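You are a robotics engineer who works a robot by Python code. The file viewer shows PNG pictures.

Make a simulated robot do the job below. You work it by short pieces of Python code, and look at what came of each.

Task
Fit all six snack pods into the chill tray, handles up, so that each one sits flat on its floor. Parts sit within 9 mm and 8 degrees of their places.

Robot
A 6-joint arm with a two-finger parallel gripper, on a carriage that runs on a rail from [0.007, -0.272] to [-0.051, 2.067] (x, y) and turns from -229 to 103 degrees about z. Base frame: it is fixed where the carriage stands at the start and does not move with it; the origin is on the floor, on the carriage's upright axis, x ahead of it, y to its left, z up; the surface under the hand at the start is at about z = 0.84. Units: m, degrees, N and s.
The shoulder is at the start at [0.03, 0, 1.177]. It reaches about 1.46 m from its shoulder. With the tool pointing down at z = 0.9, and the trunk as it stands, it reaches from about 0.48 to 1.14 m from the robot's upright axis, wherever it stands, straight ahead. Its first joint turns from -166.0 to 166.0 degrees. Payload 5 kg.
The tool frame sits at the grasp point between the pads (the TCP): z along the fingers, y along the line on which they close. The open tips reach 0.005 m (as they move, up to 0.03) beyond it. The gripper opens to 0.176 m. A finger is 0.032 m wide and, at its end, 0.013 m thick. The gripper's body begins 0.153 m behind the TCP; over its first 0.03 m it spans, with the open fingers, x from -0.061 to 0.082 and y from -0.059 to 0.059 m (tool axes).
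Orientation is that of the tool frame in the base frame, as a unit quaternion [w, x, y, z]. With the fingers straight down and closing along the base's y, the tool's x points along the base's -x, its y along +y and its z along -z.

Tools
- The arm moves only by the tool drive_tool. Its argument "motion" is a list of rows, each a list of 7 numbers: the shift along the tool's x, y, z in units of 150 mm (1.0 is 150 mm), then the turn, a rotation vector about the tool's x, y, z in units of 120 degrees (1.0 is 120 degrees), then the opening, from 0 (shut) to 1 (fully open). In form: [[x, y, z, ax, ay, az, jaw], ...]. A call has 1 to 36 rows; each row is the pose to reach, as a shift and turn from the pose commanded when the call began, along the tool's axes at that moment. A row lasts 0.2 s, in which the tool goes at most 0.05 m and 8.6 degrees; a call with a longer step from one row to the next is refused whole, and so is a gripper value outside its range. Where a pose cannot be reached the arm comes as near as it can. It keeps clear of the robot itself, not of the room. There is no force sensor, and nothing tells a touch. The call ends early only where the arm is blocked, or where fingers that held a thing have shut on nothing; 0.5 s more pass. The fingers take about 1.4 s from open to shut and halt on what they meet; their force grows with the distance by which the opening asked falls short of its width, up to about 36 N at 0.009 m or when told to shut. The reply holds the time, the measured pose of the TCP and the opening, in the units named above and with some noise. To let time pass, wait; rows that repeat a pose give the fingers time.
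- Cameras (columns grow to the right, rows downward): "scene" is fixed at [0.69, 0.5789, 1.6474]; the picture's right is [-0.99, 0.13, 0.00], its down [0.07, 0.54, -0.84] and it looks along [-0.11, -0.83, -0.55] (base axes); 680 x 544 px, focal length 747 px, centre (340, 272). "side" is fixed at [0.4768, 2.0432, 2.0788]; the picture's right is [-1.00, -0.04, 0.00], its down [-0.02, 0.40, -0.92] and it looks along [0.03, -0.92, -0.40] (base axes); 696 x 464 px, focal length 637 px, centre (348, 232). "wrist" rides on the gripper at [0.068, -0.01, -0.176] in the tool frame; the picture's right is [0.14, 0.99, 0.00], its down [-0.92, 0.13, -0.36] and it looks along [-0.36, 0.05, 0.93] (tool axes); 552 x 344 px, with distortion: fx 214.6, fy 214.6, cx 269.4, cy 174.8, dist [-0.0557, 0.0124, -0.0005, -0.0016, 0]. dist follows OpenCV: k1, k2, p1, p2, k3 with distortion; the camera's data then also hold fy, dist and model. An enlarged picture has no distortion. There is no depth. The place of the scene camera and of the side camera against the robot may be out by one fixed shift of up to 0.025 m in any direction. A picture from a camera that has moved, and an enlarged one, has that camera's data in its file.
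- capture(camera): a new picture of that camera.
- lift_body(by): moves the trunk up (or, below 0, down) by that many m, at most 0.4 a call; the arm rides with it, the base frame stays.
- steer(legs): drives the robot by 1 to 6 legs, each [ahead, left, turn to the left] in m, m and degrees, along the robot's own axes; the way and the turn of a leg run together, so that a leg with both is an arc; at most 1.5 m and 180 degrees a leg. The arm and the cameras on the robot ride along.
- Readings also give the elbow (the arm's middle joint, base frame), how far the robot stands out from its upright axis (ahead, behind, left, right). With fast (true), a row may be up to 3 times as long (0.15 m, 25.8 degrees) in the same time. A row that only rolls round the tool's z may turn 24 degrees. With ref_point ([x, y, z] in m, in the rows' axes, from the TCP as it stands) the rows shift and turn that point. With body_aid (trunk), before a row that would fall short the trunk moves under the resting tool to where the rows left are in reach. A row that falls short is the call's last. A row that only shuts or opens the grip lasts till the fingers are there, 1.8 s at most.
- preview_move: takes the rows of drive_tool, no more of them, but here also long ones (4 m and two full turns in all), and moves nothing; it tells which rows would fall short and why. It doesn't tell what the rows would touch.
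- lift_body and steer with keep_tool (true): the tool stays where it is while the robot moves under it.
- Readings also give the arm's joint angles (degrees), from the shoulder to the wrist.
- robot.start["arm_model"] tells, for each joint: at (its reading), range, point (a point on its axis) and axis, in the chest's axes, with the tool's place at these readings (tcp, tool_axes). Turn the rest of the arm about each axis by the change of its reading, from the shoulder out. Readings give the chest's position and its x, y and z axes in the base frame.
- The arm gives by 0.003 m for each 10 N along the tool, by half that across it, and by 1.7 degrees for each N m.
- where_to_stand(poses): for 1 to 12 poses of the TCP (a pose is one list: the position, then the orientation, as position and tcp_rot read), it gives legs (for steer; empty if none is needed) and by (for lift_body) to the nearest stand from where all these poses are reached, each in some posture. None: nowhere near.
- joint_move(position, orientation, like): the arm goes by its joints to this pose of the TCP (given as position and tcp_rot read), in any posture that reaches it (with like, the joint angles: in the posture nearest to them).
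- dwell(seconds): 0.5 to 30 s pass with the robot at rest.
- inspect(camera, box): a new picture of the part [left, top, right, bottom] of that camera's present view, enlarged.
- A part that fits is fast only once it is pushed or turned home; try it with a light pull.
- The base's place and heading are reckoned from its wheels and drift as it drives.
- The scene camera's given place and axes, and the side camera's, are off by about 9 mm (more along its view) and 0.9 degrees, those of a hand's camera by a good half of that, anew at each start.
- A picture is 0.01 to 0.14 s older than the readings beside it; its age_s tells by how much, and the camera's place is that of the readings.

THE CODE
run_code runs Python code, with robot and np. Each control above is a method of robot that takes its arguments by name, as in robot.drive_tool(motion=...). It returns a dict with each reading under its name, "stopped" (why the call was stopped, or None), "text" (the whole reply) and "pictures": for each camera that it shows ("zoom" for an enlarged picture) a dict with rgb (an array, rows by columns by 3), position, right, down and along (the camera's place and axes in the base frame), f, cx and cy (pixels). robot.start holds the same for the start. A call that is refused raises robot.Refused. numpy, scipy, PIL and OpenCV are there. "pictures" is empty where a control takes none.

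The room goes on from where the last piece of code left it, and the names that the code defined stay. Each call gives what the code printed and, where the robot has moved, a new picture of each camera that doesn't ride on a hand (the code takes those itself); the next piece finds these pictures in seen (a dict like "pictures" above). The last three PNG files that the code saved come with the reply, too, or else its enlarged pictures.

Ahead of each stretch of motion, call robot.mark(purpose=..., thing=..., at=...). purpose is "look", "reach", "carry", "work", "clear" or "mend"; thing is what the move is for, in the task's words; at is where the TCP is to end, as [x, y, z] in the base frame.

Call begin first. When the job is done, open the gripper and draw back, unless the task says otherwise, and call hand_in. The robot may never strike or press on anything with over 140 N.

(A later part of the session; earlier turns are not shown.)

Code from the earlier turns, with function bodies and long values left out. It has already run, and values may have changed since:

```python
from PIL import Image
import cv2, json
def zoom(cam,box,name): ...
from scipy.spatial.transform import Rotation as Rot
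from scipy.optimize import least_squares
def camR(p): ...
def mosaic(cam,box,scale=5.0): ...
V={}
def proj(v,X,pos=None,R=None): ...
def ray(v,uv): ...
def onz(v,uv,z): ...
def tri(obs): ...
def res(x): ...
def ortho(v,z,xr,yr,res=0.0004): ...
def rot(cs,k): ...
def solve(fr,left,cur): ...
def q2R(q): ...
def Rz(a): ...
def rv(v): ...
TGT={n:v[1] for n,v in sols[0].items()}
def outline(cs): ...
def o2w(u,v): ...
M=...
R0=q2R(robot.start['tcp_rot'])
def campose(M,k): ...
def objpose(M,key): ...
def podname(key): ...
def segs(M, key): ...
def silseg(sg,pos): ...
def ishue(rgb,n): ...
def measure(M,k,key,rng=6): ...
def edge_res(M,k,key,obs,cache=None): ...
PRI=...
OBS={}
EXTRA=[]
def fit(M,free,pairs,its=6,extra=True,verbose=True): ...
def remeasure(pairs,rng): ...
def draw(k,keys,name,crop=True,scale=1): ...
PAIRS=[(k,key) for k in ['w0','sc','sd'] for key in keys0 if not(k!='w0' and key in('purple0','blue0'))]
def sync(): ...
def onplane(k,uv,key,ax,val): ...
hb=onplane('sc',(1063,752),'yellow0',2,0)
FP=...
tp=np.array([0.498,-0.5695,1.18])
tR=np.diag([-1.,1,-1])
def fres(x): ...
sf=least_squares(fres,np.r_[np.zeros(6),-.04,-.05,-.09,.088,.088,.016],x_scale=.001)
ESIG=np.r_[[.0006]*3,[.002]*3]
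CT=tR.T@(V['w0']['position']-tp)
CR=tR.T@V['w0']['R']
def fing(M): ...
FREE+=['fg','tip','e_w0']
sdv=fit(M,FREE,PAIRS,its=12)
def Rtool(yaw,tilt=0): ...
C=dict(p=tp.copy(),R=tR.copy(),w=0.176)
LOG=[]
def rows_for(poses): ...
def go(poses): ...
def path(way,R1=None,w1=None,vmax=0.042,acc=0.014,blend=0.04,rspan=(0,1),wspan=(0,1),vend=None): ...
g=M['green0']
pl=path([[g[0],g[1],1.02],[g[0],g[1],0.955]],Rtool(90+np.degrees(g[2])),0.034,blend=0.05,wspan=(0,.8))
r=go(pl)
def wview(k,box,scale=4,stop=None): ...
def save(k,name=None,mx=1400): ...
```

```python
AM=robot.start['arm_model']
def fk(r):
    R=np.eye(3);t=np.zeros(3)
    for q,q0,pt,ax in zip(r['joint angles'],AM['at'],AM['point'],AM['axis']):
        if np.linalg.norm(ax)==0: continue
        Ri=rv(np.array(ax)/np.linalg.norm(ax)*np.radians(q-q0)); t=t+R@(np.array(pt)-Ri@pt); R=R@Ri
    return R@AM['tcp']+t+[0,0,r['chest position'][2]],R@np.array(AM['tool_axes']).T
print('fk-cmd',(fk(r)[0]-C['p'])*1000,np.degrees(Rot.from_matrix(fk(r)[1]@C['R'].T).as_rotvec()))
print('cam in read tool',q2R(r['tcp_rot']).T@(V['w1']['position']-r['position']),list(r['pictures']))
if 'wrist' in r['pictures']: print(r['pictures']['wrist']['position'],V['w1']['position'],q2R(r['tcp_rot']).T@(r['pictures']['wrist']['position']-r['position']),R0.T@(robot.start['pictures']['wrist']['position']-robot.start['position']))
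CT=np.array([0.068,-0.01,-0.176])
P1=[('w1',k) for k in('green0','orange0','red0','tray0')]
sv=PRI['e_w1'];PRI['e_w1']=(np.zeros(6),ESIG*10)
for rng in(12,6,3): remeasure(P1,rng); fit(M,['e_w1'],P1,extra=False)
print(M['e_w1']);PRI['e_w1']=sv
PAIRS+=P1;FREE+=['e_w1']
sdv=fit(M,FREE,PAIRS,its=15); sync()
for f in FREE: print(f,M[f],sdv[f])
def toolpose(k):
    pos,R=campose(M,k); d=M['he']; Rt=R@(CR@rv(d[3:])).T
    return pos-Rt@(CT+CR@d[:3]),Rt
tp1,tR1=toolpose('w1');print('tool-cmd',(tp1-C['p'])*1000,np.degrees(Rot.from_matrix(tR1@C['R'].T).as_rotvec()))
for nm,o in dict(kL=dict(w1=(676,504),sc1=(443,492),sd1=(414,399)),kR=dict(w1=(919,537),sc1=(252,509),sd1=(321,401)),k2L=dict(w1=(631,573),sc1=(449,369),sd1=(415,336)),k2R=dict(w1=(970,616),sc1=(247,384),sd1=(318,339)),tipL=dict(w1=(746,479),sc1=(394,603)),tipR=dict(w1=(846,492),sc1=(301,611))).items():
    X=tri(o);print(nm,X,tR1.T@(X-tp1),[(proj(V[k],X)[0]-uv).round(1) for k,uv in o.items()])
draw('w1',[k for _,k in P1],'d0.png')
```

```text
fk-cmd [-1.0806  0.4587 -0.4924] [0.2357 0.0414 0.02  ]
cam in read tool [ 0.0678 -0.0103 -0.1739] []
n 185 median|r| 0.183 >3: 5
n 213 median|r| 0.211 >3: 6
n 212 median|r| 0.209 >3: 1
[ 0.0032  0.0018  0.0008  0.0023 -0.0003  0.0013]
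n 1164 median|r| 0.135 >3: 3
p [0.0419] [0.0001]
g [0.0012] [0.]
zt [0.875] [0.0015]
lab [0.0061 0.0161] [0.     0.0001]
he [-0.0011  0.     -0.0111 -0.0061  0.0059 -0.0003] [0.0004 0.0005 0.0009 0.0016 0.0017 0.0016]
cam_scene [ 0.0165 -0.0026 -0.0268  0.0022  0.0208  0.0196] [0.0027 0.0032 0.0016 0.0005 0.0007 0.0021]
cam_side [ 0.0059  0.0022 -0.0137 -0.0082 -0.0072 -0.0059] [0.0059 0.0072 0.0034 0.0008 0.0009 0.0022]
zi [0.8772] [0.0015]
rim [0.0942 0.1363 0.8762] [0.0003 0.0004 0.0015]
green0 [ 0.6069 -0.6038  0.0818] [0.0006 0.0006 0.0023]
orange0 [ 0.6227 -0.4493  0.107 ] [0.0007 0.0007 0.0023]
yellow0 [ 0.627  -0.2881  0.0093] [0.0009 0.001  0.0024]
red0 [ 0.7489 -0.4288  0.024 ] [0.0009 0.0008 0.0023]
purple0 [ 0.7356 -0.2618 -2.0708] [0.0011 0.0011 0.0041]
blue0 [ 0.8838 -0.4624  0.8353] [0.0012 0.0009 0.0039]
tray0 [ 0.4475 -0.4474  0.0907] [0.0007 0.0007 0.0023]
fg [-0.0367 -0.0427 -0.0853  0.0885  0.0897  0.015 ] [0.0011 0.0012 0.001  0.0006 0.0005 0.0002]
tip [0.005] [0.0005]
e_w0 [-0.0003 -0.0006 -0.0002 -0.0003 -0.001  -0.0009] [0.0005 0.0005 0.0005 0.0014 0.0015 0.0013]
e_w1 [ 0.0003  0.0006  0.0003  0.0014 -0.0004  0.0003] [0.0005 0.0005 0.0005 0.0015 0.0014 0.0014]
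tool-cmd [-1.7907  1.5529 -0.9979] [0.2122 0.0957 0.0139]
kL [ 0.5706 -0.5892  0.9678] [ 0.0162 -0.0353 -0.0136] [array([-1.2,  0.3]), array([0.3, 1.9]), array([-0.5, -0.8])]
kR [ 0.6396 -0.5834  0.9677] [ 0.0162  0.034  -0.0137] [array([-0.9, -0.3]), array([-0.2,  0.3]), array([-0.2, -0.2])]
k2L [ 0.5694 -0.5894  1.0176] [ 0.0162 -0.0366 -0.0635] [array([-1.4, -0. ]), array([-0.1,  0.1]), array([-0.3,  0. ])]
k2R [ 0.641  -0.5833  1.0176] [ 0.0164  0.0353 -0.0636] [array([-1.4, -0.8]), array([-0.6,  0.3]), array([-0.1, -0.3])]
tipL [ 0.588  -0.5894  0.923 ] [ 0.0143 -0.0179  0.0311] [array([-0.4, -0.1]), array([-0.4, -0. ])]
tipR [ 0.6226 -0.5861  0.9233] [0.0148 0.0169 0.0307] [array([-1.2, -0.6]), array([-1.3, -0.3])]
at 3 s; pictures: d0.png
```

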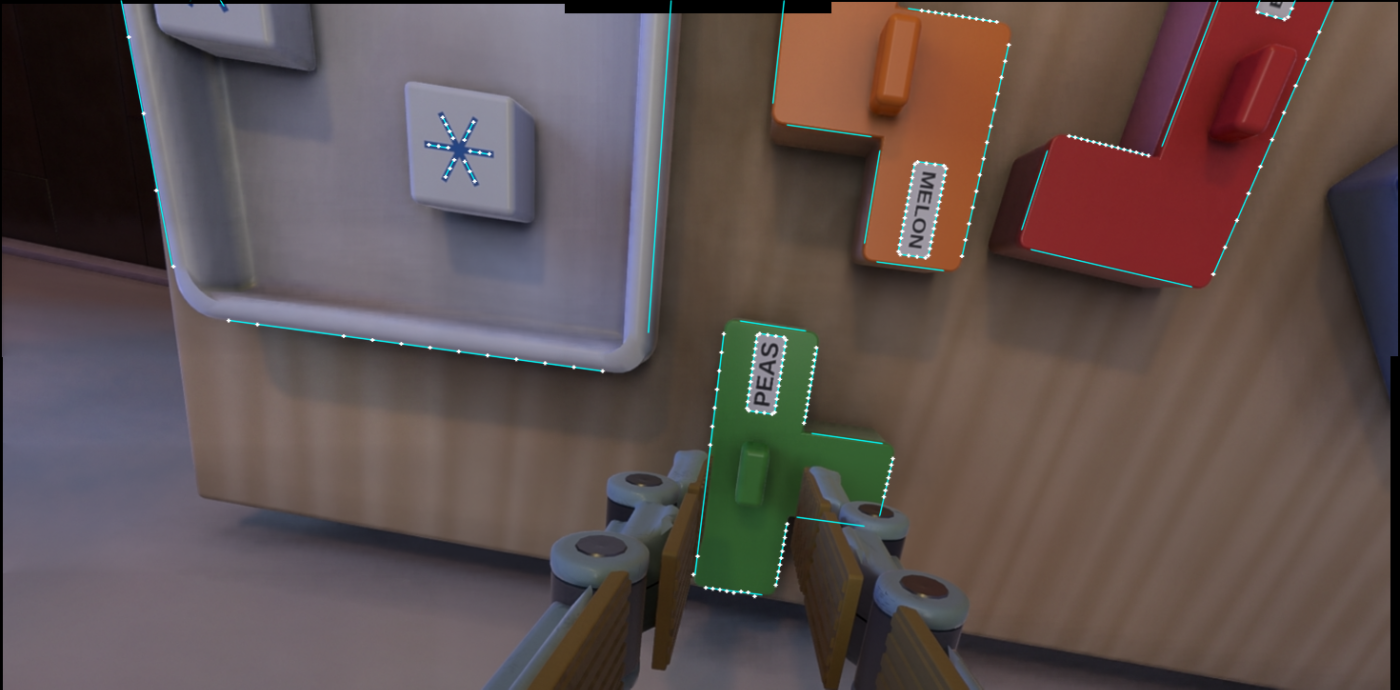

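```python
pl=path([[C['p'][0]-0.0003,C['p'][1]-0.0007,0.909]],acc=0.008)
pl.append((pl[-1][0],pl[-1][1],0.0))
r=go(pl)
print('fk-cmd',(fk(r)[0]-C['p'])*1000)
wview('w2',[20,0,480,260],3)
V['sc2']=mosaic('scene',[245,195,381,303],5)
M['green_g']=np.r_[M['green0'],M['zt'],0,0]
def locate(k,static,moving=(),others=(),rngs=(12,6,3)):
    e='e_'+V[k]['stop']; sv=PRI[e]; PRI[e]=(np.zeros(6),ESIG*5)
    Ps=[(k,key) for key in static]; Pm=[(kk,key) for key in moving for kk in (k,)+tuple(others)]
    for key in moving:
        PRI[key]=(M[key].copy(),np.array([.01,.01,.1,.01,.1,.1])[:len(M[key])])
    for rng in rngs: remeasure(Ps+Pm,rng); sd=fit(M,[e]+list(moving),Ps+Pm,extra=False,its=12,verbose=rng==rngs[-1])
    PRI[e]=sv
    print({p:sum(len(q) for _,q in OBS[p]) for p in Ps+Pm})
    t,R=toolpose(k); cp,cR=V[k]['cmd']
    print(e,M[e],'sd',sd[e]); print('tool-cmd mm',((t-cp)*1000).round(2),'deg',np.degrees(Rot.from_matrix(R@cR.T).as_rotvec()).round(2))
    for key in moving:
        o,Ro=objpose(M,key); print(key,M[key],'sd',sd[key]); print('  in tool mm',(R.T@(o-t)*1000).round(2),'deg',np.degrees(Rot.from_matrix(Rtool(90)@R.T@Ro).as_rotvec()).round(2))
    return Ps,Pm
Ps,Pm=locate('w2',['orange0','red0','tray0'],['green_g'],['sc2'])
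draw('w2',['orange0','red0','tray0','green_g'],'d0.png');save('sc2')
```

```text
t 5.5 stopped None pos [0.6096, -0.6032, 0.9086] err mm [ 1.0429  1.366  -0.4   ] rot err deg [-0.33  0.15  0.22] w 0.0117 [46.1, 47.5, 0.0, 94.3, -0.4, 38.2, 39.3] [0.0003, -0.0004, 1.1775]
fk-cmd [-0.1309  1.4883 -0.6596]
cam in cmd tool - CT (mm) [ 1.9045 -0.9357  1.7   ] rot deg [-0.3629  0.1646  0.0762]
n 231 median|r| 0.147 >3: 0
{('w2', 'orange0'): 50, ('w2', 'red0'): 19, ('w2', 'tray0'): 28, ('w2', 'green_g'): 77, ('sc2', 'green_g'): 45}
e_w2 [ 0.0005  0.0014  0.0004 -0.0002 -0.0004  0.0001] sd [0.0002 0.0003 0.0001 0.0014 0.0008 0.0004]
tool-cmd mm [-0.9   2.1  -0.86] deg [-0.37  0.14  0.08]
green_g [ 0.6074 -0.6038  0.0841  0.875   0.0008  0.0013] sd [0.0001 0.0001 0.0018 0.0001 0.0019 0.0028]
  in tool mm [-1.11 -0.22 33.2 ] deg [ 0.41 -0.1   0.02]
sc2 scale 1
at 6 s; pictures: scene, side, d0.png, sc2.png
```

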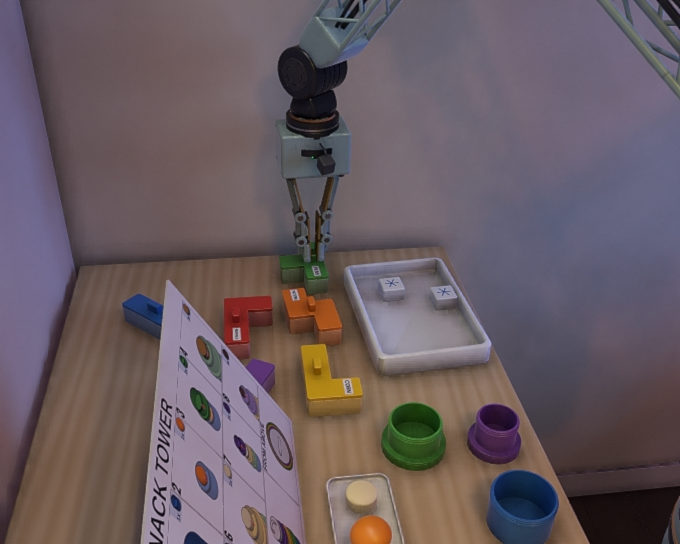

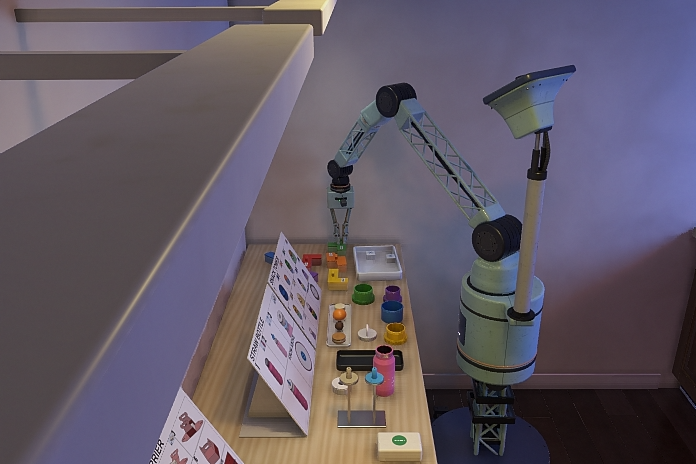

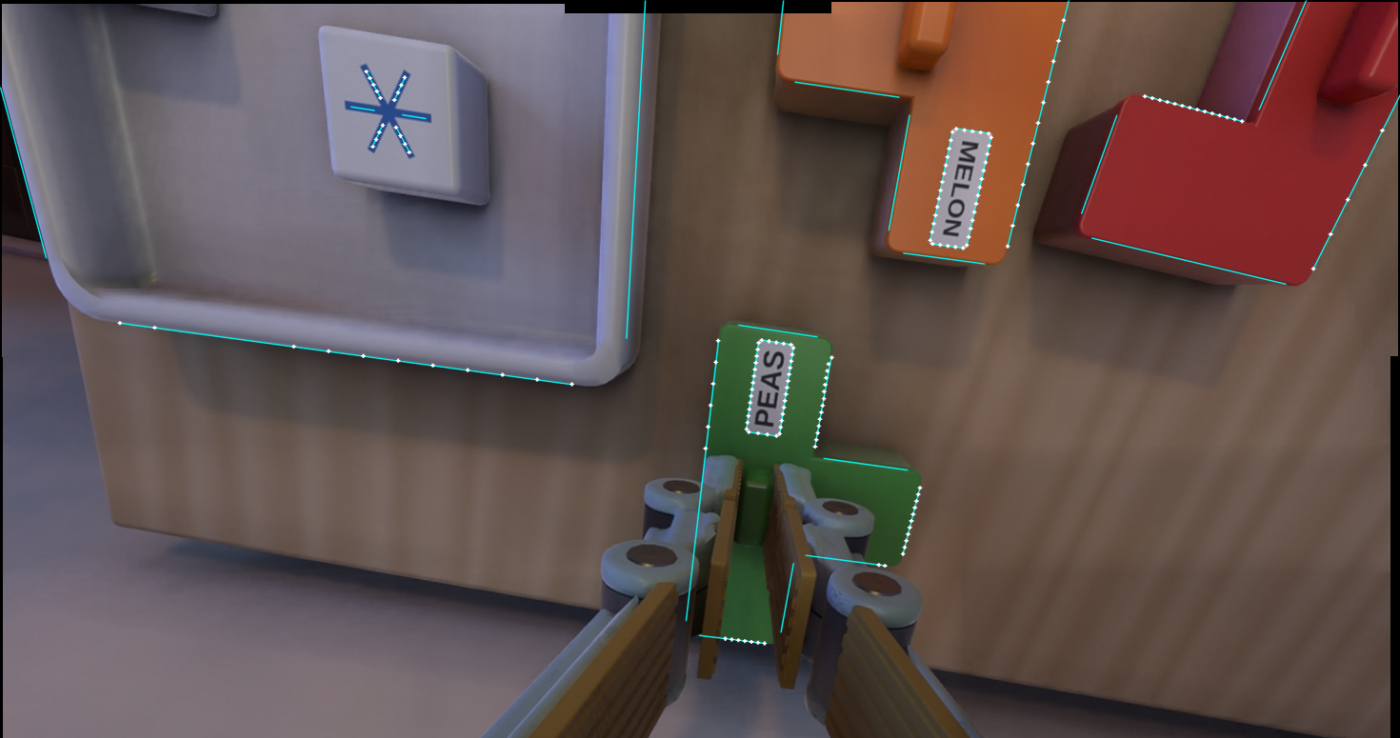

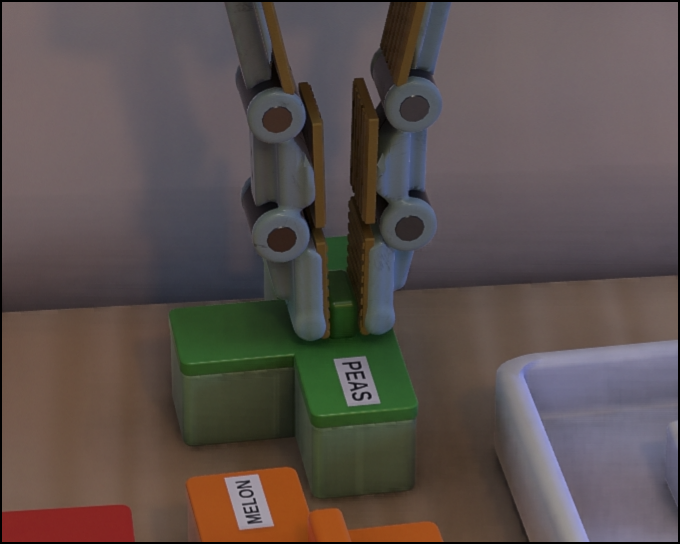

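```python
TR='tray0'
def slot(n):
    T=M[TR]; c=T[:2]+Rz(T[2])[:2,:2]@((np.array(TGT[n])-[1.5,2.5])*M['p'][0]); return c,T[2]
def inhand(k,key):
    t,R=toolpose(k); o,Ro=objpose(M,key); return R.T@(o-t),R.T@Ro
def predict(key,H):
    o=C['p']+C['R']@H[0]+np.array([-.001,.0015,-.001]); Ro=C['R']@H[1]; a=np.arctan2(Ro[1,0],Ro[0,0]); w_=Rot.from_matrix(Ro@Rz(-a)).as_rotvec()
    M[key]=np.array([o[0],o[1],a,o[2],w_[0],w_[1]])
def sview(k,X,cam='scene',size=(136,108)):
    v=V['sc' if cam=='scene' else 'sd']; uv=proj(v,X)[0]; f0,c0=(747,(340,272)) if cam=='scene' else (637,(348,232))
    u=(uv[0]-v['cx'])/v['f']*f0+c0[0]; w_=(uv[1]-v['cy'])/v['f']*f0+c0[1]
    V[k]=mosaic(cam,[u-size[0]/2,w_-size[1]/2,u+size[0]/2-.01,w_+size[1]/2-.01],5 if cam=='scene' else 6); V[k]['p2'],V[k]['R2']=campose(M,k)
def sloterr(key):
    n=podname(key); c,a=slot(n); o,R=objpose(M,key); Rt=Rz(a)
    top=Rt.T@(o-np.r_[c,0]); bot=Rt.T@(o+R@[0,0,-.037]-np.r_[c,0])
    da=(M[key][2]-a+np.pi)%(2*np.pi)-np.pi
    print(key,'err top mm',(top[:2]*1000).round(2),'bottom',(bot[:2]*1000).round(2),'yaw deg',np.degrees(da).round(2),'top z',o[2].round(4),'tilt',np.degrees(M[key][4:]).round(2))
    return top[:2],bot[:2],da
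H=inhand('w2','green_g'); c,a=slot('green'); Rg=Rtool(90+np.degrees(a))
off=C['p'][:2]-M['green_g'][:2]
robot.mark(purpose='carry',thing='green snack pod (peas)',at=[float(c[0]),float(c[1]),0.921])
pl=path([[*C['p'][:2],0.99],[*(c+off),0.99],[*(c+off),0.953]],Rg,blend=[0.035,0.018],vmax=0.035,acc=0.009)
print(len(pl)); r=go(pl)
print('fk-cmd',(fk(r)[0]-C['p'])*1000)
wview('w3',[60,0,520,290],3); predict('green_h',H); sview('sc3',np.r_[c,0.9],size=(200,170))
Ps,Pm=locate('w3',['orange0','red0','tray0'],['green_h'],['sc3'])
sloterr('green_h')
draw('w3',['orange0','tray0','green_h'],'d0.png');draw('sc3',['tray0','green_h'],'d1.png')
```

```text
15
t 7.3 stopped stopped in row 7: the held thing left the tool; the commanded pose is now the measured one pos [0.5501, -0.562, 0.9885] err mm [120.4005 -91.089   35.5   ] rot err deg [-0.3  -0.5  -0.42] w 0.0004 [47.3, 37.8, 0.0, 103.7, 0.3, 37.9, 37.6] [0.0005, -0.0005, 1.1775]
fk-cmd [120.0911 -90.7324  37.0977]
cam in cmd tool - CT (mm) [-99.6754 109.9414 -34.2   ] rot deg [-0.312  -0.3922 -0.3753]
n 243 median|r| 0.098 >3: 0
{('w3', 'orange0'): 88, ('w3', 'red0'): 83, ('w3', 'tray0'): 60, ('w3', 'green_h'): 0, ('sc3', 'green_h'): 0}
e_w3 [-0.0006  0.0013  0.0004 -0.0008 -0.0014 -0.0002] sd [0.0003 0.0005 0.0001 0.0016 0.0008 0.0003]
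tool-cmd mm [118.98 -89.17  35.18] deg [-0.36 -0.47 -0.38]
green_h [ 0.4286 -0.4705  0.091   0.9188  0.0073 -0.0011] sd [0.01   0.01   0.0707 0.01   0.0707 0.0707]
  in tool mm [  99.79 -112.68   67.83] deg [0.81 0.34 0.4 ]
green_h err top mm [-0.04 -0.38] bottom [ 0.02 -0.12] yaw deg 0.01 top z 0.9188 tilt [ 0.42 -0.06]
at 7 s; pictures: scene, side, d0.png, d1.png
```

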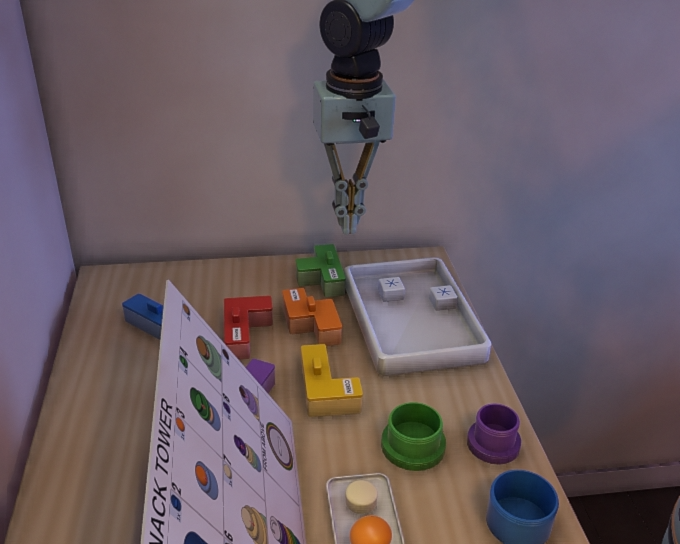

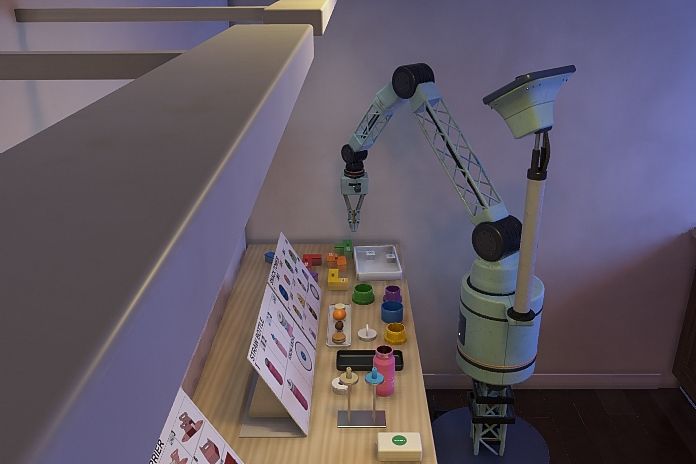

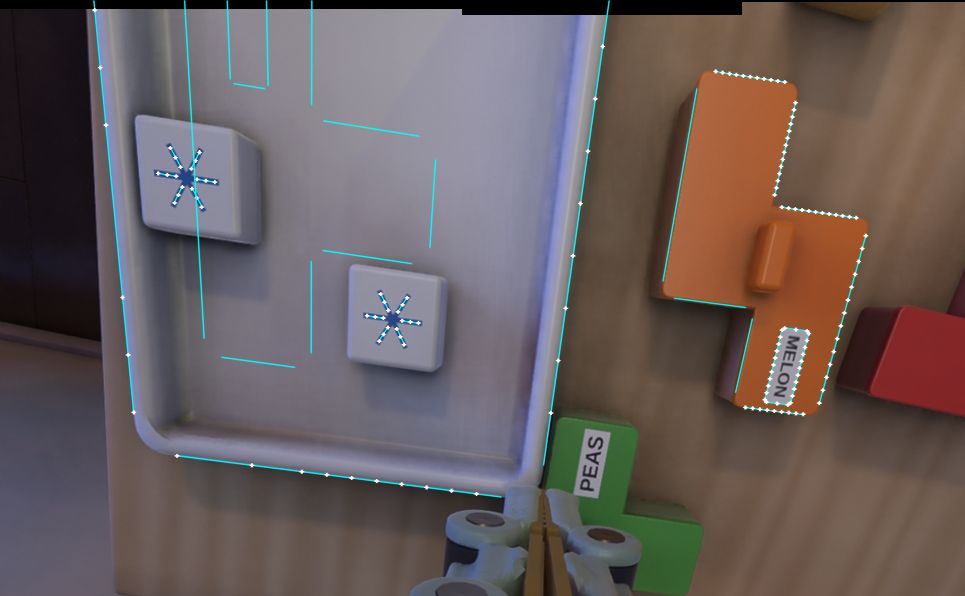

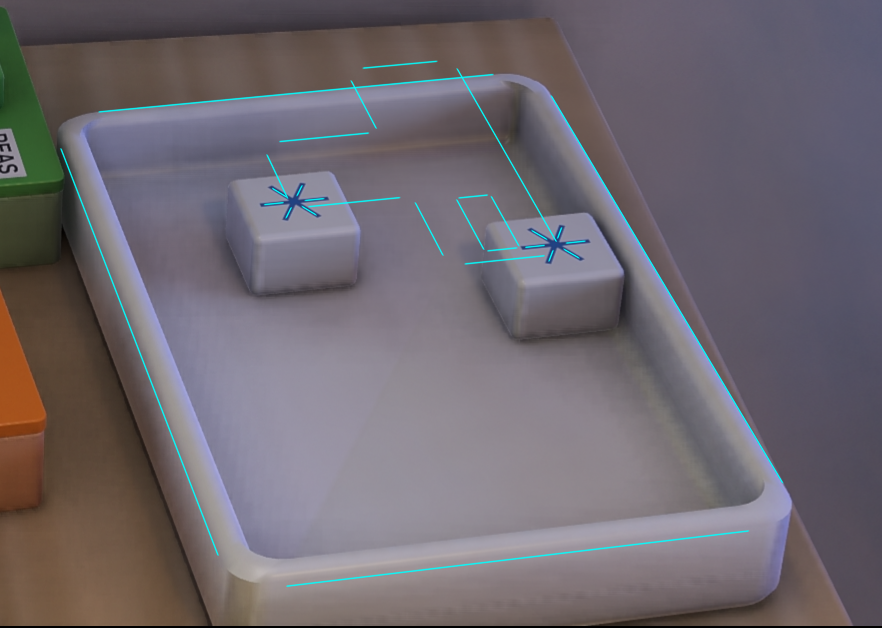

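```python
t3,R3=toolpose('w3'); print(t3,fk(r)[0],r['position'])
C['p']=(fk(r)[0]+np.array(r['position']))/2; C['R']=fk(r)[1]; C['R']=Rot.from_matrix(C['R']).as_matrix(); V['w3']['cmd']=(C['p'].copy(),C['R'].copy())
print(np.degrees(Rot.from_matrix(C['R']@Rtool(90).T).as_rotvec()),np.degrees(Rot.from_matrix(R3@Rtool(90).T).as_rotvec()))
sync()
sview('sc3b',[0.56,-0.58,0.93],size=(200,170)); save('sc3b')
X=onz(V['w3'],proj(V['w3'],[0.575,-0.55,.875])[0],.875)
wview('w3z',[225,110,362,250],4,stop='w3'); save('w3z'); sync()
z=zoom('side',[330,190,378,240],'sdz')
```

```text
[ 0.5487 -0.5601  0.9882] [ 0.5498 -0.5616  0.9901] [0.5501, -0.562, 0.9885]
[-0.3407 -0.5281  4.858 ] [-0.3778 -0.456   4.8149]
sc3b scale 1
cam in cmd tool - CT (mm) [ 0.5847 -0.4271  1.5609] rot deg [ 0.0049  0.1505 -0.0348]
w3z scale 1
sdz (464, 696, 3) {'position': array([0.4768, 2.0432, 2.0788]), 'right': array([-0.9993, -0.038 ,  0.    ]), 'down': array([-0.0152,  0.4001, -0.9164]), 'along': array([ 0.0348, -0.9157, -0.4004]), 'f': 5915.2, 'cx': 292.3, 'cy': 389.8, 'age_s': 0.045}
at 7 s; pictures: sc3b.png, w3z.png, sdz.png
```

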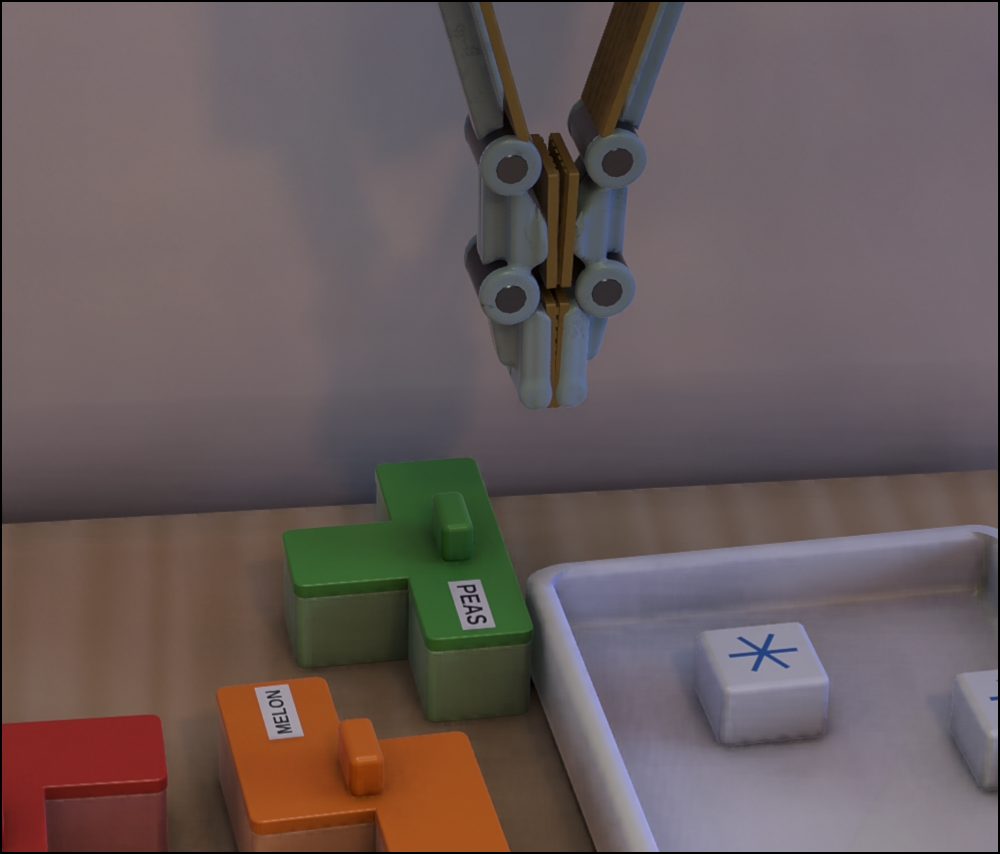

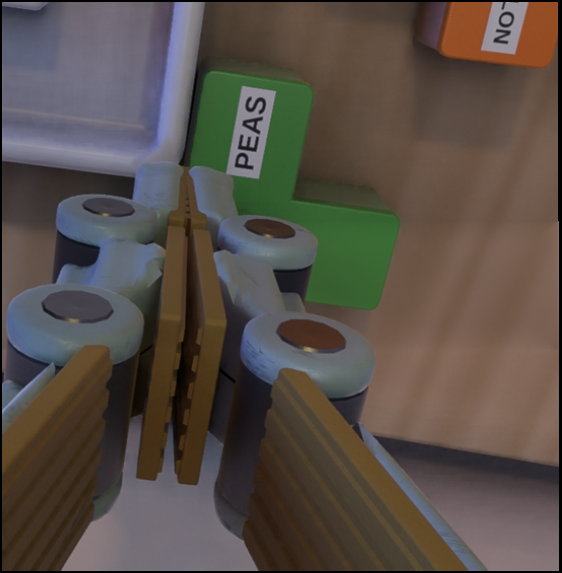

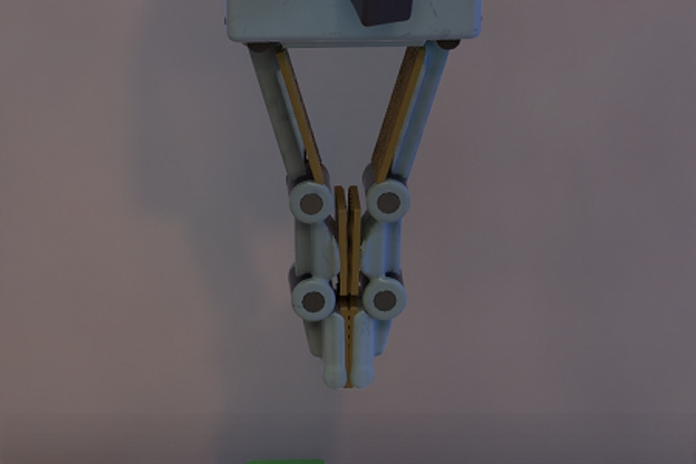

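```python
lc=onz(V['w3z'],(251,132),.875); a=0.09; M['green1']=np.r_[lc[:2]-Rz(a)[:2,:2]@[0,.042],a]
Ps,Pm=locate('w3',['orange0','red0','tray0'],['green1'],['sc3b','w3z'])
M['tray1']=M['tray0'].copy(); Pt=[('sc3','tray1'),('w3','tray1')]; remeasure(Pt,4); fit(M,['tray1'],Pt,extra=False); print(M['tray1']-M['tray0'])
sync()
for nm,o,k in [('kL',dict(w3z=(108,207),sc3b=(607,291)),'w3'),('kR',dict(w3z=(270,228),sc3b=(511,299)),'w3'),('k2L',dict(w3z=(77,305),sc3b=(617,161)),'w3'),('k2R',dict(w3z=(311,335),sc3b=(511,169)),'w3'),('tip',dict(w3z=(186,168),sc3b=(555,406)),'w3')]+[
 (n_,dict(w2=tuple(np.array(a_)*V['w2']['rgb'].shape[1]/1400),sc2=b_),'w2') for n_,a_,b_ in [('kL',(681,486),(409,225)),('kR',(840,508),(282,238)),('k2L',(651,555),(414,106)),('k2R',(877,583),(277,119)),('tipL',(741,461),(363,335)),('tipR',(777,466),(328,338))]]:
    X=tri(o);t_,R_=toolpose(k);print(k,nm,X,R_.T@(X-t_),[(proj(V[kk],X)[0]-uv).round(1) for kk,uv in o.items()])
print(LOG[-2][2]['text']);print(LOG[-1][2]['text'])
z=zoom('wrist',[285,55,377,112],'hz')
```

```text
n 420 median|r| 0.127 >3: 0
{('w3', 'orange0'): 88, ('w3', 'red0'): 83, ('w3', 'tray0'): 60, ('w3', 'green1'): 50, ('sc3b', 'green1'): 61, ('w3z', 'green1'): 69}
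e_w3 [-0.0006  0.0015  0.0004 -0.0011 -0.0016 -0.0002] sd [0.0002 0.0003 0.0001 0.0011 0.0007 0.0002]
tool-cmd mm [-1.3   1.79 -1.09] deg [-0.06  0.06 -0.04]
green1 [ 0.5771 -0.5924  0.073 ] sd [0.0001 0.0001 0.0011]
  in tool mm [-33.84  24.71 113.68] deg [ 0.42  0.45 -0.63]
n 121 median|r| 0.127 >3: 0
[ 0. -0. -0.]
w3 kL [ 0.5298 -0.5449  1.0056] [ 0.0166 -0.0173 -0.0176] [array([-0.8, -0.3]), array([-0.5, -0.1])]
w3 kR [ 0.5635 -0.5419  1.0055] [ 0.0167  0.0165 -0.0173] [array([-1.1, -0.7]), array([-0.7, -0.3])]
w3 k2L [ 0.5282 -0.5444  1.0554] [ 0.0168 -0.0185 -0.0675] [array([-0.5, -0.2]), array([-0.3, -0. ])]
w3 k2R [ 0.5645 -0.5417  1.0551] [ 0.0164  0.0178 -0.0669] [array([-0.3, -0.2]), array([-0.2, -0.1])]
w3 tip [ 0.547  -0.5452  0.9605] [ 0.0151 -0.0006  0.0276] [array([-2.2, -1.1]), array([-1.7, -0.3])]
w2 kL [ 0.5826 -0.5873  0.9253] [ 0.0171 -0.0237 -0.0172] [array([0.1, 0. ]), array([ 0.1, -0. ])]
w2 kR [ 0.6293 -0.5839  0.9241] [ 0.0166  0.023  -0.0161] [array([-0.3, -0.2]), array([-0.2, -0.1])]
w2 k2L [ 0.5814 -0.5873  0.9746] [ 0.0169 -0.0251 -0.0665] [array([-0.1, -0. ]), array([-0.1,  0. ])]
w2 k2R [ 0.6307 -0.5834  0.9736] [ 0.0167  0.0243 -0.0656] [array([-0.2, -0.2]), array([-0.1, -0.1])]
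w2 tipL [ 0.5995 -0.5889  0.8778] [ 0.0144 -0.0069  0.0303] [array([-1.1, -0.4]), array([-1.1, -0.1])]
w2 tipR [ 0.6126 -0.5878  0.8779] [0.0144 0.0063 0.0301] [array([-1.1, -0.5]), array([-1.2, -0.2])]
t: 5.5
position: [0.6096, -0.6032, 0.9086]
tcp_rot: [0.001, 0.676, 0.737, -0.003]
width: 0.0117
joint angles: [46.1, 47.5, 0.0, 94.3, -0.4, 38.2, 39.3]
elbow: [0.385, -0.3681, 1.5822]
joints allow a turn about the tool's z of: [130.0, -210.0]
trunk travel left (down, up): [-0.144, 0.206]
robot x, y, heading: [0.0006, -0.0002, -0.2]
stands out: [0.681, 0.247, 2.3, 0.675]
chest position: [0.0003, -0.0004, 1.1775]
chest axes: [[1.0, 0.0, 0.0], [0.0, 1.0, 0.0], [0.0, 0.0, 1.0]]
t: 7.3
position: [0.5501, -0.562, 0.9885]
tcp_rot: [0.005, 0.677, 0.736, 0.001]
width: 0.0004
joint angles: [47.3, 37.8, 0.0, 103.7, 0.3, 37.9, 37.6]
elbow: [0.3242, -0.3196, 1.6624]
joints allow a turn about the tool's z of: [130.0, -210.0]
trunk travel left (down, up): [-0.144, 0.206]
robot x, y, heading: [0.0006, -0.0002, -0.2]
stands out: [0.619, 0.247, 2.3, 0.632]
chest position: [0.0005, -0.0005, 1.1775]
chest axes: [[1.0, 0.0001, -0.0002], [-0.0001, 1.0, 0.0001], [0.0002, -0.0001, 1.0]]
stopped in row 7: the held thing left the tool; the commanded pose is now the measured one
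hz (347, 552, 3) {'position': array([ 0.5321, -0.4934,  1.1632]), 'right': array([0.9751, 0.2219, 0.0075]), 'down': array([ 0.2036, -0.9073,  0.3679]), 'along': array([ 0.0885, -0.3572, -0.9298]), 'f': 1232.3, 'cx': -88.3, 'cy': 708.9, 'age_s': 0.021}
at 7 s; pictures: hz.png
```

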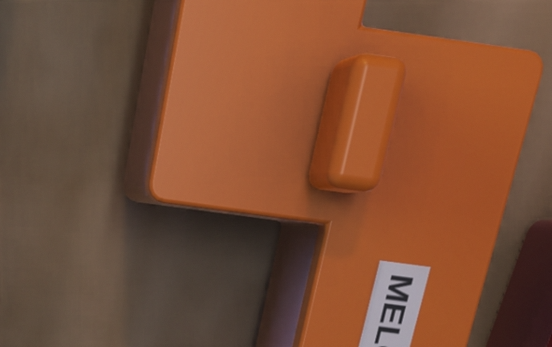

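```python
OFF=np.array([-0.0013,0.0018,-0.001])
def grasp_pose(key,flip=0,dz=0.0315):
    g=M[key]; R=Rtool(90+flip+np.degrees(g[2])); return np.r_[g[:2],M['zt'][0]]-R@np.array([0,-0.0003,dz])-OFF,R
pg,Rg=grasp_pose('green1'); print(pg)
robot.mark(purpose='mend',thing='green snack pod (peas)',at=[float(x) for x in pg])
pl=path([pg+[0,0,.05],pg],Rg,0.028,blend=0.02,acc=0.006,wspan=(0,0.01)); print(len(pl))
pl.append((pg,Rg,0.0))
r=go(pl)
wview('w4',[20,0,480,260],3); M['green_g']=np.r_[M['green1'],M['zt'],0,0]; sview('sc4',pg-[0,0,.02])
locate('w4',['orange0','red0','tray0'],['green_g'],['sc4']); H=inhand('w4','green_g')
r=go(path([pg+[0,0,.008]],acc=0.003))
wview('w5',[20,0,480,260],3); predict('green_h',H); sview('sc5',pg-[0,0,.02])
locate('w5',['orange0','red0','tray0'],['green_h'],['sc5'],rngs=(20,12,6,3))
save('sc4');save('sc5');draw('w5',['green_h'],'d0.png')
```

```text
[ 0.5787 -0.5942  0.9075]
9
t 10.0 stopped None pos [0.5762, -0.5926, 0.9067] err mm [-2.4701  1.6105 -0.7792] rot err deg [ 0.08 -0.08  0.27] w 0.0121 [47.3, 45.9, 0.0, 98.7, 0.3, 35.4, 38.1] [0.0003, -0.0004, 1.1775]
cam in cmd tool - CT (mm) [ 0.447  -1.7083  0.5792] rot deg [0.0322 0.0428 0.1376]
n 253 median|r| 0.135 >3: 0
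{('w4', 'orange0'): 63, ('w4', 'red0'): 14, ('w4', 'tray0'): 38, ('w4', 'green_g'): 81, ('sc4', 'green_g'): 45}
e_w4 [-0.0003  0.0022 -0.0005 -0.0006 -0.0008 -0.0002] sd [0.0003 0.0003 0.0001 0.0013 0.0011 0.0003]
tool-cmd mm [-1.9   2.54 -1.11] deg [-0.   -0.    0.13]
green_g [ 0.5766 -0.5929  0.0748  0.8749  0.0019  0.0006] sd [0.0001 0.0001 0.0018 0.0001 0.0019 0.0028]
  in tool mm [-1.2  -0.31 31.47] deg [ 0.11  0.03 -0.03]
t 11.3 stopped None pos [0.5773, -0.5937, 0.915] err mm [-1.3701  0.5105 -0.4792] rot err deg [ 0.08 -0.08  0.27] w 0.0121 [47.4, 45.4, 0.0, 98.5, 0.3, 36.2, 38.0] [0.0004, -0.0005, 1.1775]
cam in cmd tool - CT (mm) [-0.8691 -2.9075  1.1792] rot deg [0.119  0.0577 0.1331]
n 256 median|r| 0.162 >3: 0
{('w5', 'orange0'): 66, ('w5', 'red0'): 16, ('w5', 'tray0'): 37, ('w5', 'green_h'): 80, ('sc5', 'green_h'): 45}
e_w5 [ 0.0003  0.0031  0.0004 -0.0037 -0.0022 -0.0002] sd [0.0002 0.0003 0.0001 0.0014 0.0009 0.0003]
tool-cmd mm [-2.2   1.68 -0.65] deg [-0.09 -0.07  0.12]
green_h [ 0.5762 -0.5938  0.0739  0.8832  0.0017 -0.0068] sd [0.0001 0.0001 0.0017 0.0001 0.0019 0.0028]
  in tool mm [-1.22 -0.35 31.61] deg [ 0.17 -0.34 -0.07]
sc4 scale 1
sc5 scale 1
at 11 s; pictures: scene, side, sc4.png, sc5.png, d0.png
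```

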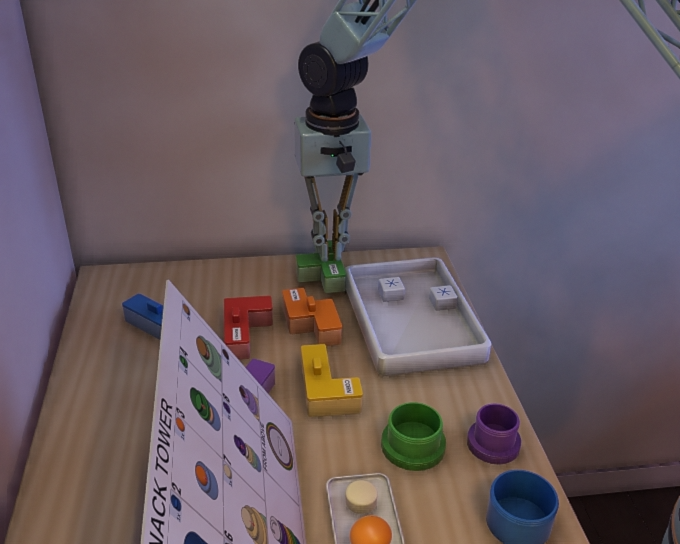

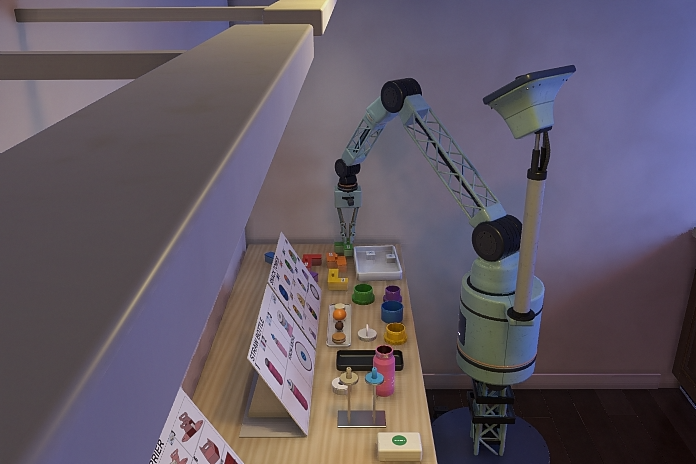

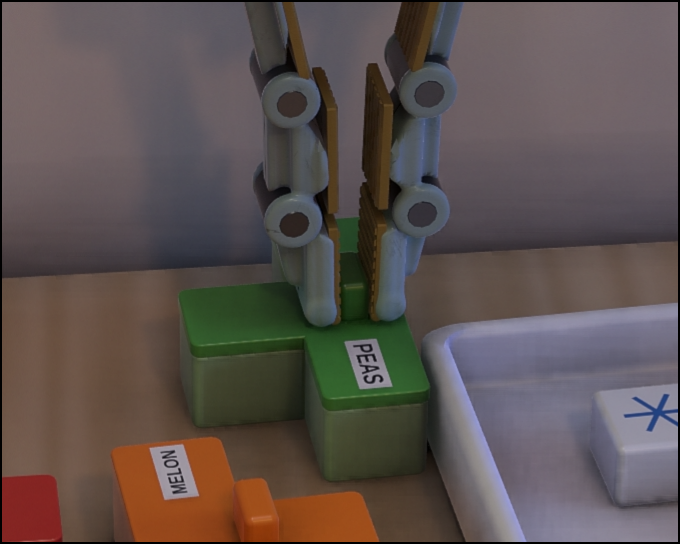

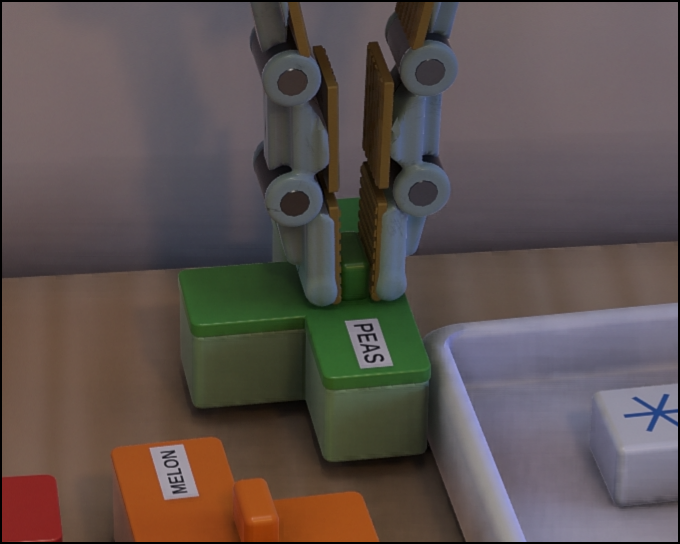

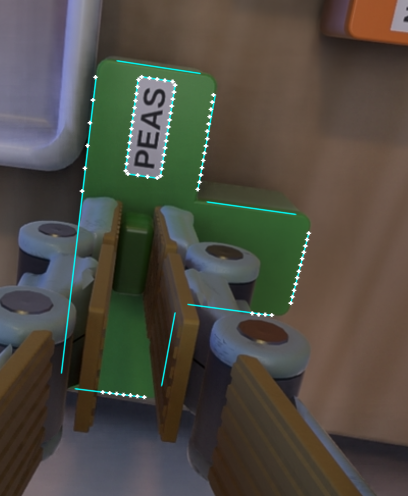

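```python
def carry(n,H,zc,zh,flip=0,vmax=0.018,lift=(0,0),blend=(0.014,0.01),rspan=(0,1),via=()):
    c,a=slot(n); Rg=Rtool(90+flip+np.degrees(a))
    Ro=Rg@H[1]; Rg=Rz(a-np.arctan2(Ro[1,0],Ro[0,0]))@Rg
    ph=np.r_[c,zh+0.037]-Rg@H[0]-OFF
    robot.mark(purpose='carry',thing=NAME[n],at=[float(ph[0]),float(ph[1]),0.919])
    pl=path([[*(C['p'][:2]+lift),zc],*via,[*ph[:2],zc],ph],Rg,blend=list(blend),vmax=vmax,acc=0.007,rspan=rspan); print(len(pl),ph)
    return go(pl)
NAME={'green':'green snack pod (peas)','orange':'orange snack pod (melon)','red':'red snack pod (berries)','yellow':'yellow snack pod (corn)','blue':'blue snack pod (celery)','purple':'purple snack pod (raisins)'}
H=inhand('w5','green_h'); OFF=np.array([-0.0018,0.002,-0.001])
r=carry('green',H,0.966,0.881,lift=(0.002,0))
if not r['stopped']:
    wview('w6',[60,0,520,290],3); predict('green_h',H); sview('sc6',np.r_[slot('green')[0],0.9],size=(200,170))
    locate('w6',['orange0','red0','tray0'],['green_h'],['sc6'],rngs=(20,12,6,3))
    sloterr('green_h')
    draw('w6',['orange0','tray0','green_h'],'d0.png');draw('sc6',['tray0','green_h'],'d1.png')
```

```text
17 [ 0.4306 -0.4709  0.9506]
t 15.1 stopped None pos [0.4298, -0.4704, 0.9514] err mm [-0.8296  0.5026  0.7881] rot err deg [0.56 0.27 0.08] w 0.0121 [49.6, 33.0, 0.0, 123.5, 0.1, 24.0, 34.9] [0.0004, -0.0006, 1.1775]
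cam in cmd tool - CT (mm) [-1.2128  1.27   -0.4881] rot deg [0.4108 0.5588 0.1134]
n 297 median|r| 0.136 >3: 0
{('w6', 'orange0'): 73, ('w6', 'red0'): 43, ('w6', 'tray0'): 40, ('w6', 'green_h'): 80, ('sc6', 'green_h'): 49}
e_w6 [-0.0017  0.0021 -0.0007 -0.0015 -0.0032 -0.0008] sd [0.0002 0.0003 0.0002 0.001  0.0005 0.0004]
tool-cmd mm [-1.4   2.01 -0.71] deg [0.32 0.37 0.07]
green_h [ 0.4289 -0.4699  0.0941  0.9183  0.0078  0.0081] sd [0.0001 0.0001 0.0015 0.0001 0.0019 0.0028]
  in tool mm [-1.21 -0.22 31.64] deg [0.13 0.08 0.05]
green_h err top mm [0.34 0.18] bottom [0.07 0.5 ] yaw deg 0.19 top z 0.9183 tilt [0.45 0.46]
at 15 s; pictures: scene, side, d0.png, d1.png
```

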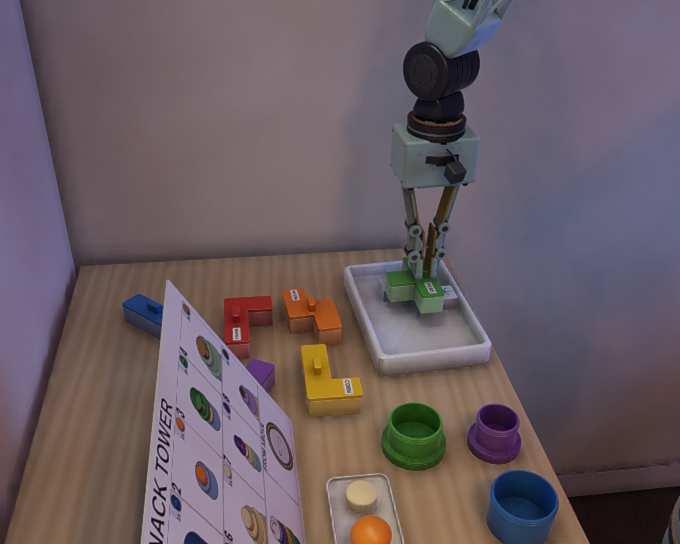

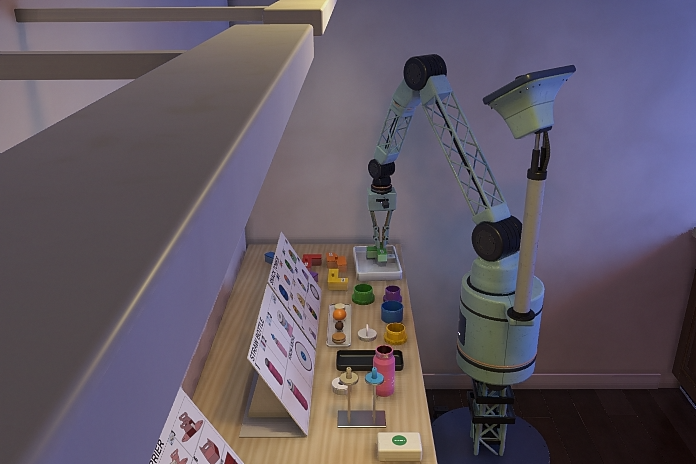

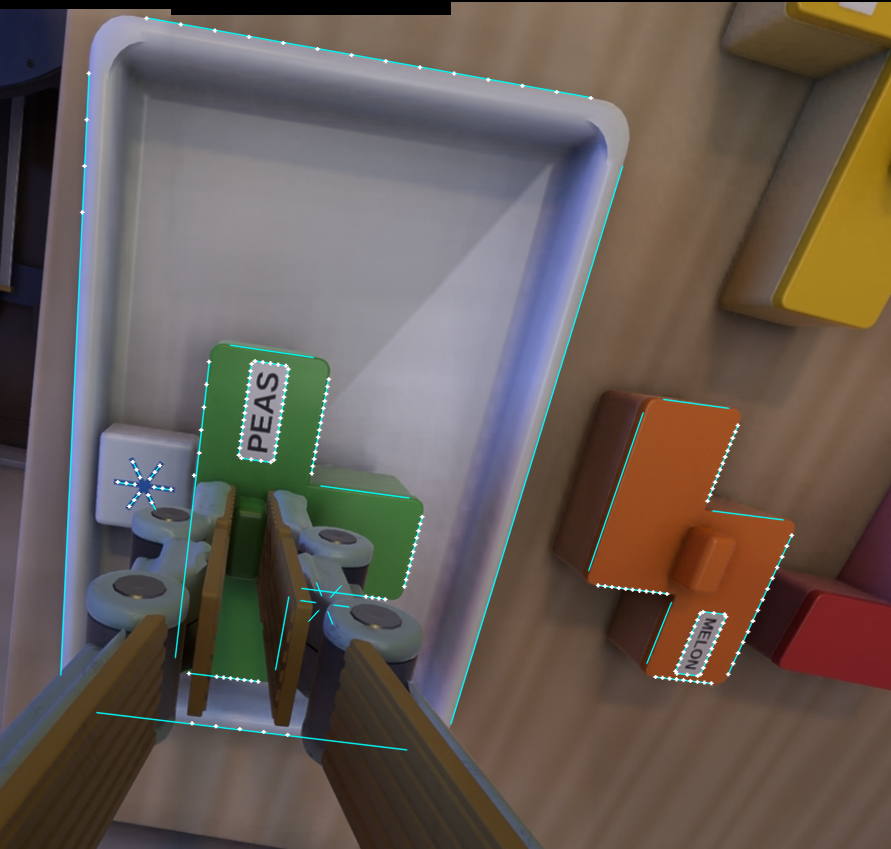

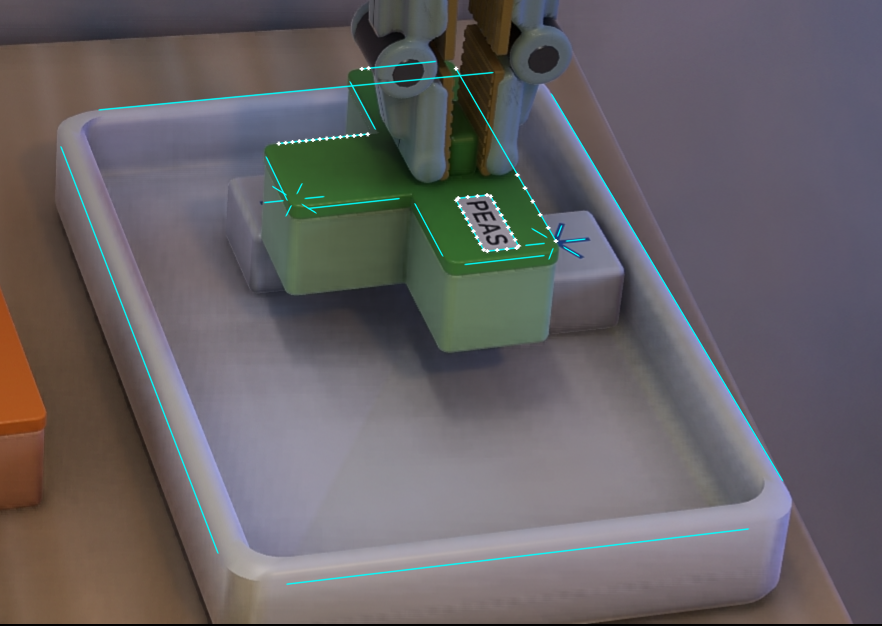

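```python
sync()
print('ice top edges',[onplane('w1',uv,'tray0',2,0.8762) for uv in [(428,150),(480,90),(485,224)]])
for hw in(.018,.019,.0198):
    print(hw,onplane('w1',(561,180),'tray0',0,.021+hw),onplane('sc',(1440,381),'tray0',1,-1.5*.0419+hw),onplane('w1',(330,40),'tray0',0,-1.5*.0419+hw))
print('pod bottom',[onplane('sc',(1140,953),'yellow0',1,v_) for v_ in(.0616,.0606)],onplane('sc',(1284,900),'yellow0',1,.058),onplane('sc',(1287,850),'yellow0',1,.059))
print('floor corner',tri(dict(w1=(263,299),sc=(1652,231),w0=(349,184))))
```

```text
ice top edges [array([ 0.0019, -0.0631,  0.8762]), array([ 0.0207, -0.0428,  0.8762]), array([ 0.0209, -0.084 ,  0.8762])]
0.018 [ 0.039  -0.0627  0.8475] [ 0.0213 -0.0448  0.851 ] [-0.0449 -0.029   0.8491]
0.019 [ 0.04   -0.0631  0.8506] [ 0.0216 -0.0439  0.8517] [-0.0439 -0.0293  0.8507]
0.0198 [ 0.0408 -0.0634  0.8531] [ 0.0219 -0.043   0.8523] [-0.0431 -0.0297  0.852 ]
pod bottom [array([-0.0181,  0.0616, -0.0367]), array([-0.0183,  0.0606, -0.0377])] [-0.0613  0.058  -0.023 ] [-0.0612  0.059  -0.0022]
floor corner [ 0.379  -0.5756  0.8543]
at 15 s; pictures: none, as the robot has not moved
```

```python
ZS=0.8888
def lower(key,zs=None,bias=(0,0),ktilt=0.5):
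    top,bot,da=sloterr(key); e=Rz(M[TR][2])[:2,:2]@((top+bot)/2-np.array(bias))
    dR=rv(np.r_[-ktilt*M[key][4:6],-da]); lever=np.array([0,0,-0.05])
    p=C['p']+np.r_[-e,(zs or ZS)-M[key][3]]-(dR@lever-lever)
    p1=np.r_[p[:2],C['p'][2]-0.003]
    return go(path([p1,p],dR@C['R'],vmax=0.007,acc=0.003,blend=0.001,rspan=(0,.15)))
r=lower('green_h')
H=inhand('w6','green_h')
wview('w7',[60,0,520,290],3); predict('green_p',H); sview('sc7',np.r_[slot('green')[0],0.9],size=(200,170))
locate('w7',['orange0','red0','tray0'],['green_p'],['sc7'],rngs=(20,12,6,3))
sloterr('green_p')
draw('w7',['orange0','tray0','green_p'],'d0.png');draw('sc7',['tray0','green_p'],'d1.png')
```

```text
green_h err top mm [0.34 0.18] bottom [0.07 0.5 ] yaw deg 0.19 top z 0.9183 tilt [0.45 0.46]
t 16.9 stopped None pos [0.4287, -0.4705, 0.921] err mm [-1.5523  0.566  -0.153 ] rot err deg [ 0.14  0.31 -0.3 ] w 0.0121 [49.6, 35.4, 0.0, 124.6, -0.2, 20.0, 35.6] [0.0004, -0.0005, 1.1775]
cam in cmd tool - CT (mm) [1.0642 0.8352 1.0222] rot deg [ 0.0358  0.3226 -0.2444]
n 270 median|r| 0.123 >3: 1
{('w7', 'orange0'): 78, ('w7', 'red0'): 17, ('w7', 'tray0'): 35, ('w7', 'green_p'): 81, ('sc7', 'green_p'): 47}
e_w7 [-0.0008  0.0009  0.0006 -0.0018 -0.0012  0.0003] sd [0.0002 0.0004 0.0002 0.0014 0.0008 0.0005]
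tool-cmd mm [-1.11  1.76 -0.38] deg [-0.07  0.25 -0.23]
green_p [ 0.429  -0.4707  0.0855  0.8892 -0.0034  0.0013] sd [0.0001 0.0001 0.0016 0.0002 0.0025 0.0032]
  in tool mm [-1.2  -0.24 31.6 ] deg [0.11 0.04 0.04]
green_p err top mm [ 0.35 -0.57] bottom [ 0.3  -0.69] yaw deg -0.3 top z 0.8892 tilt [-0.19  0.07]
at 17 s; pictures: scene, side, d0.png, d1.png
```

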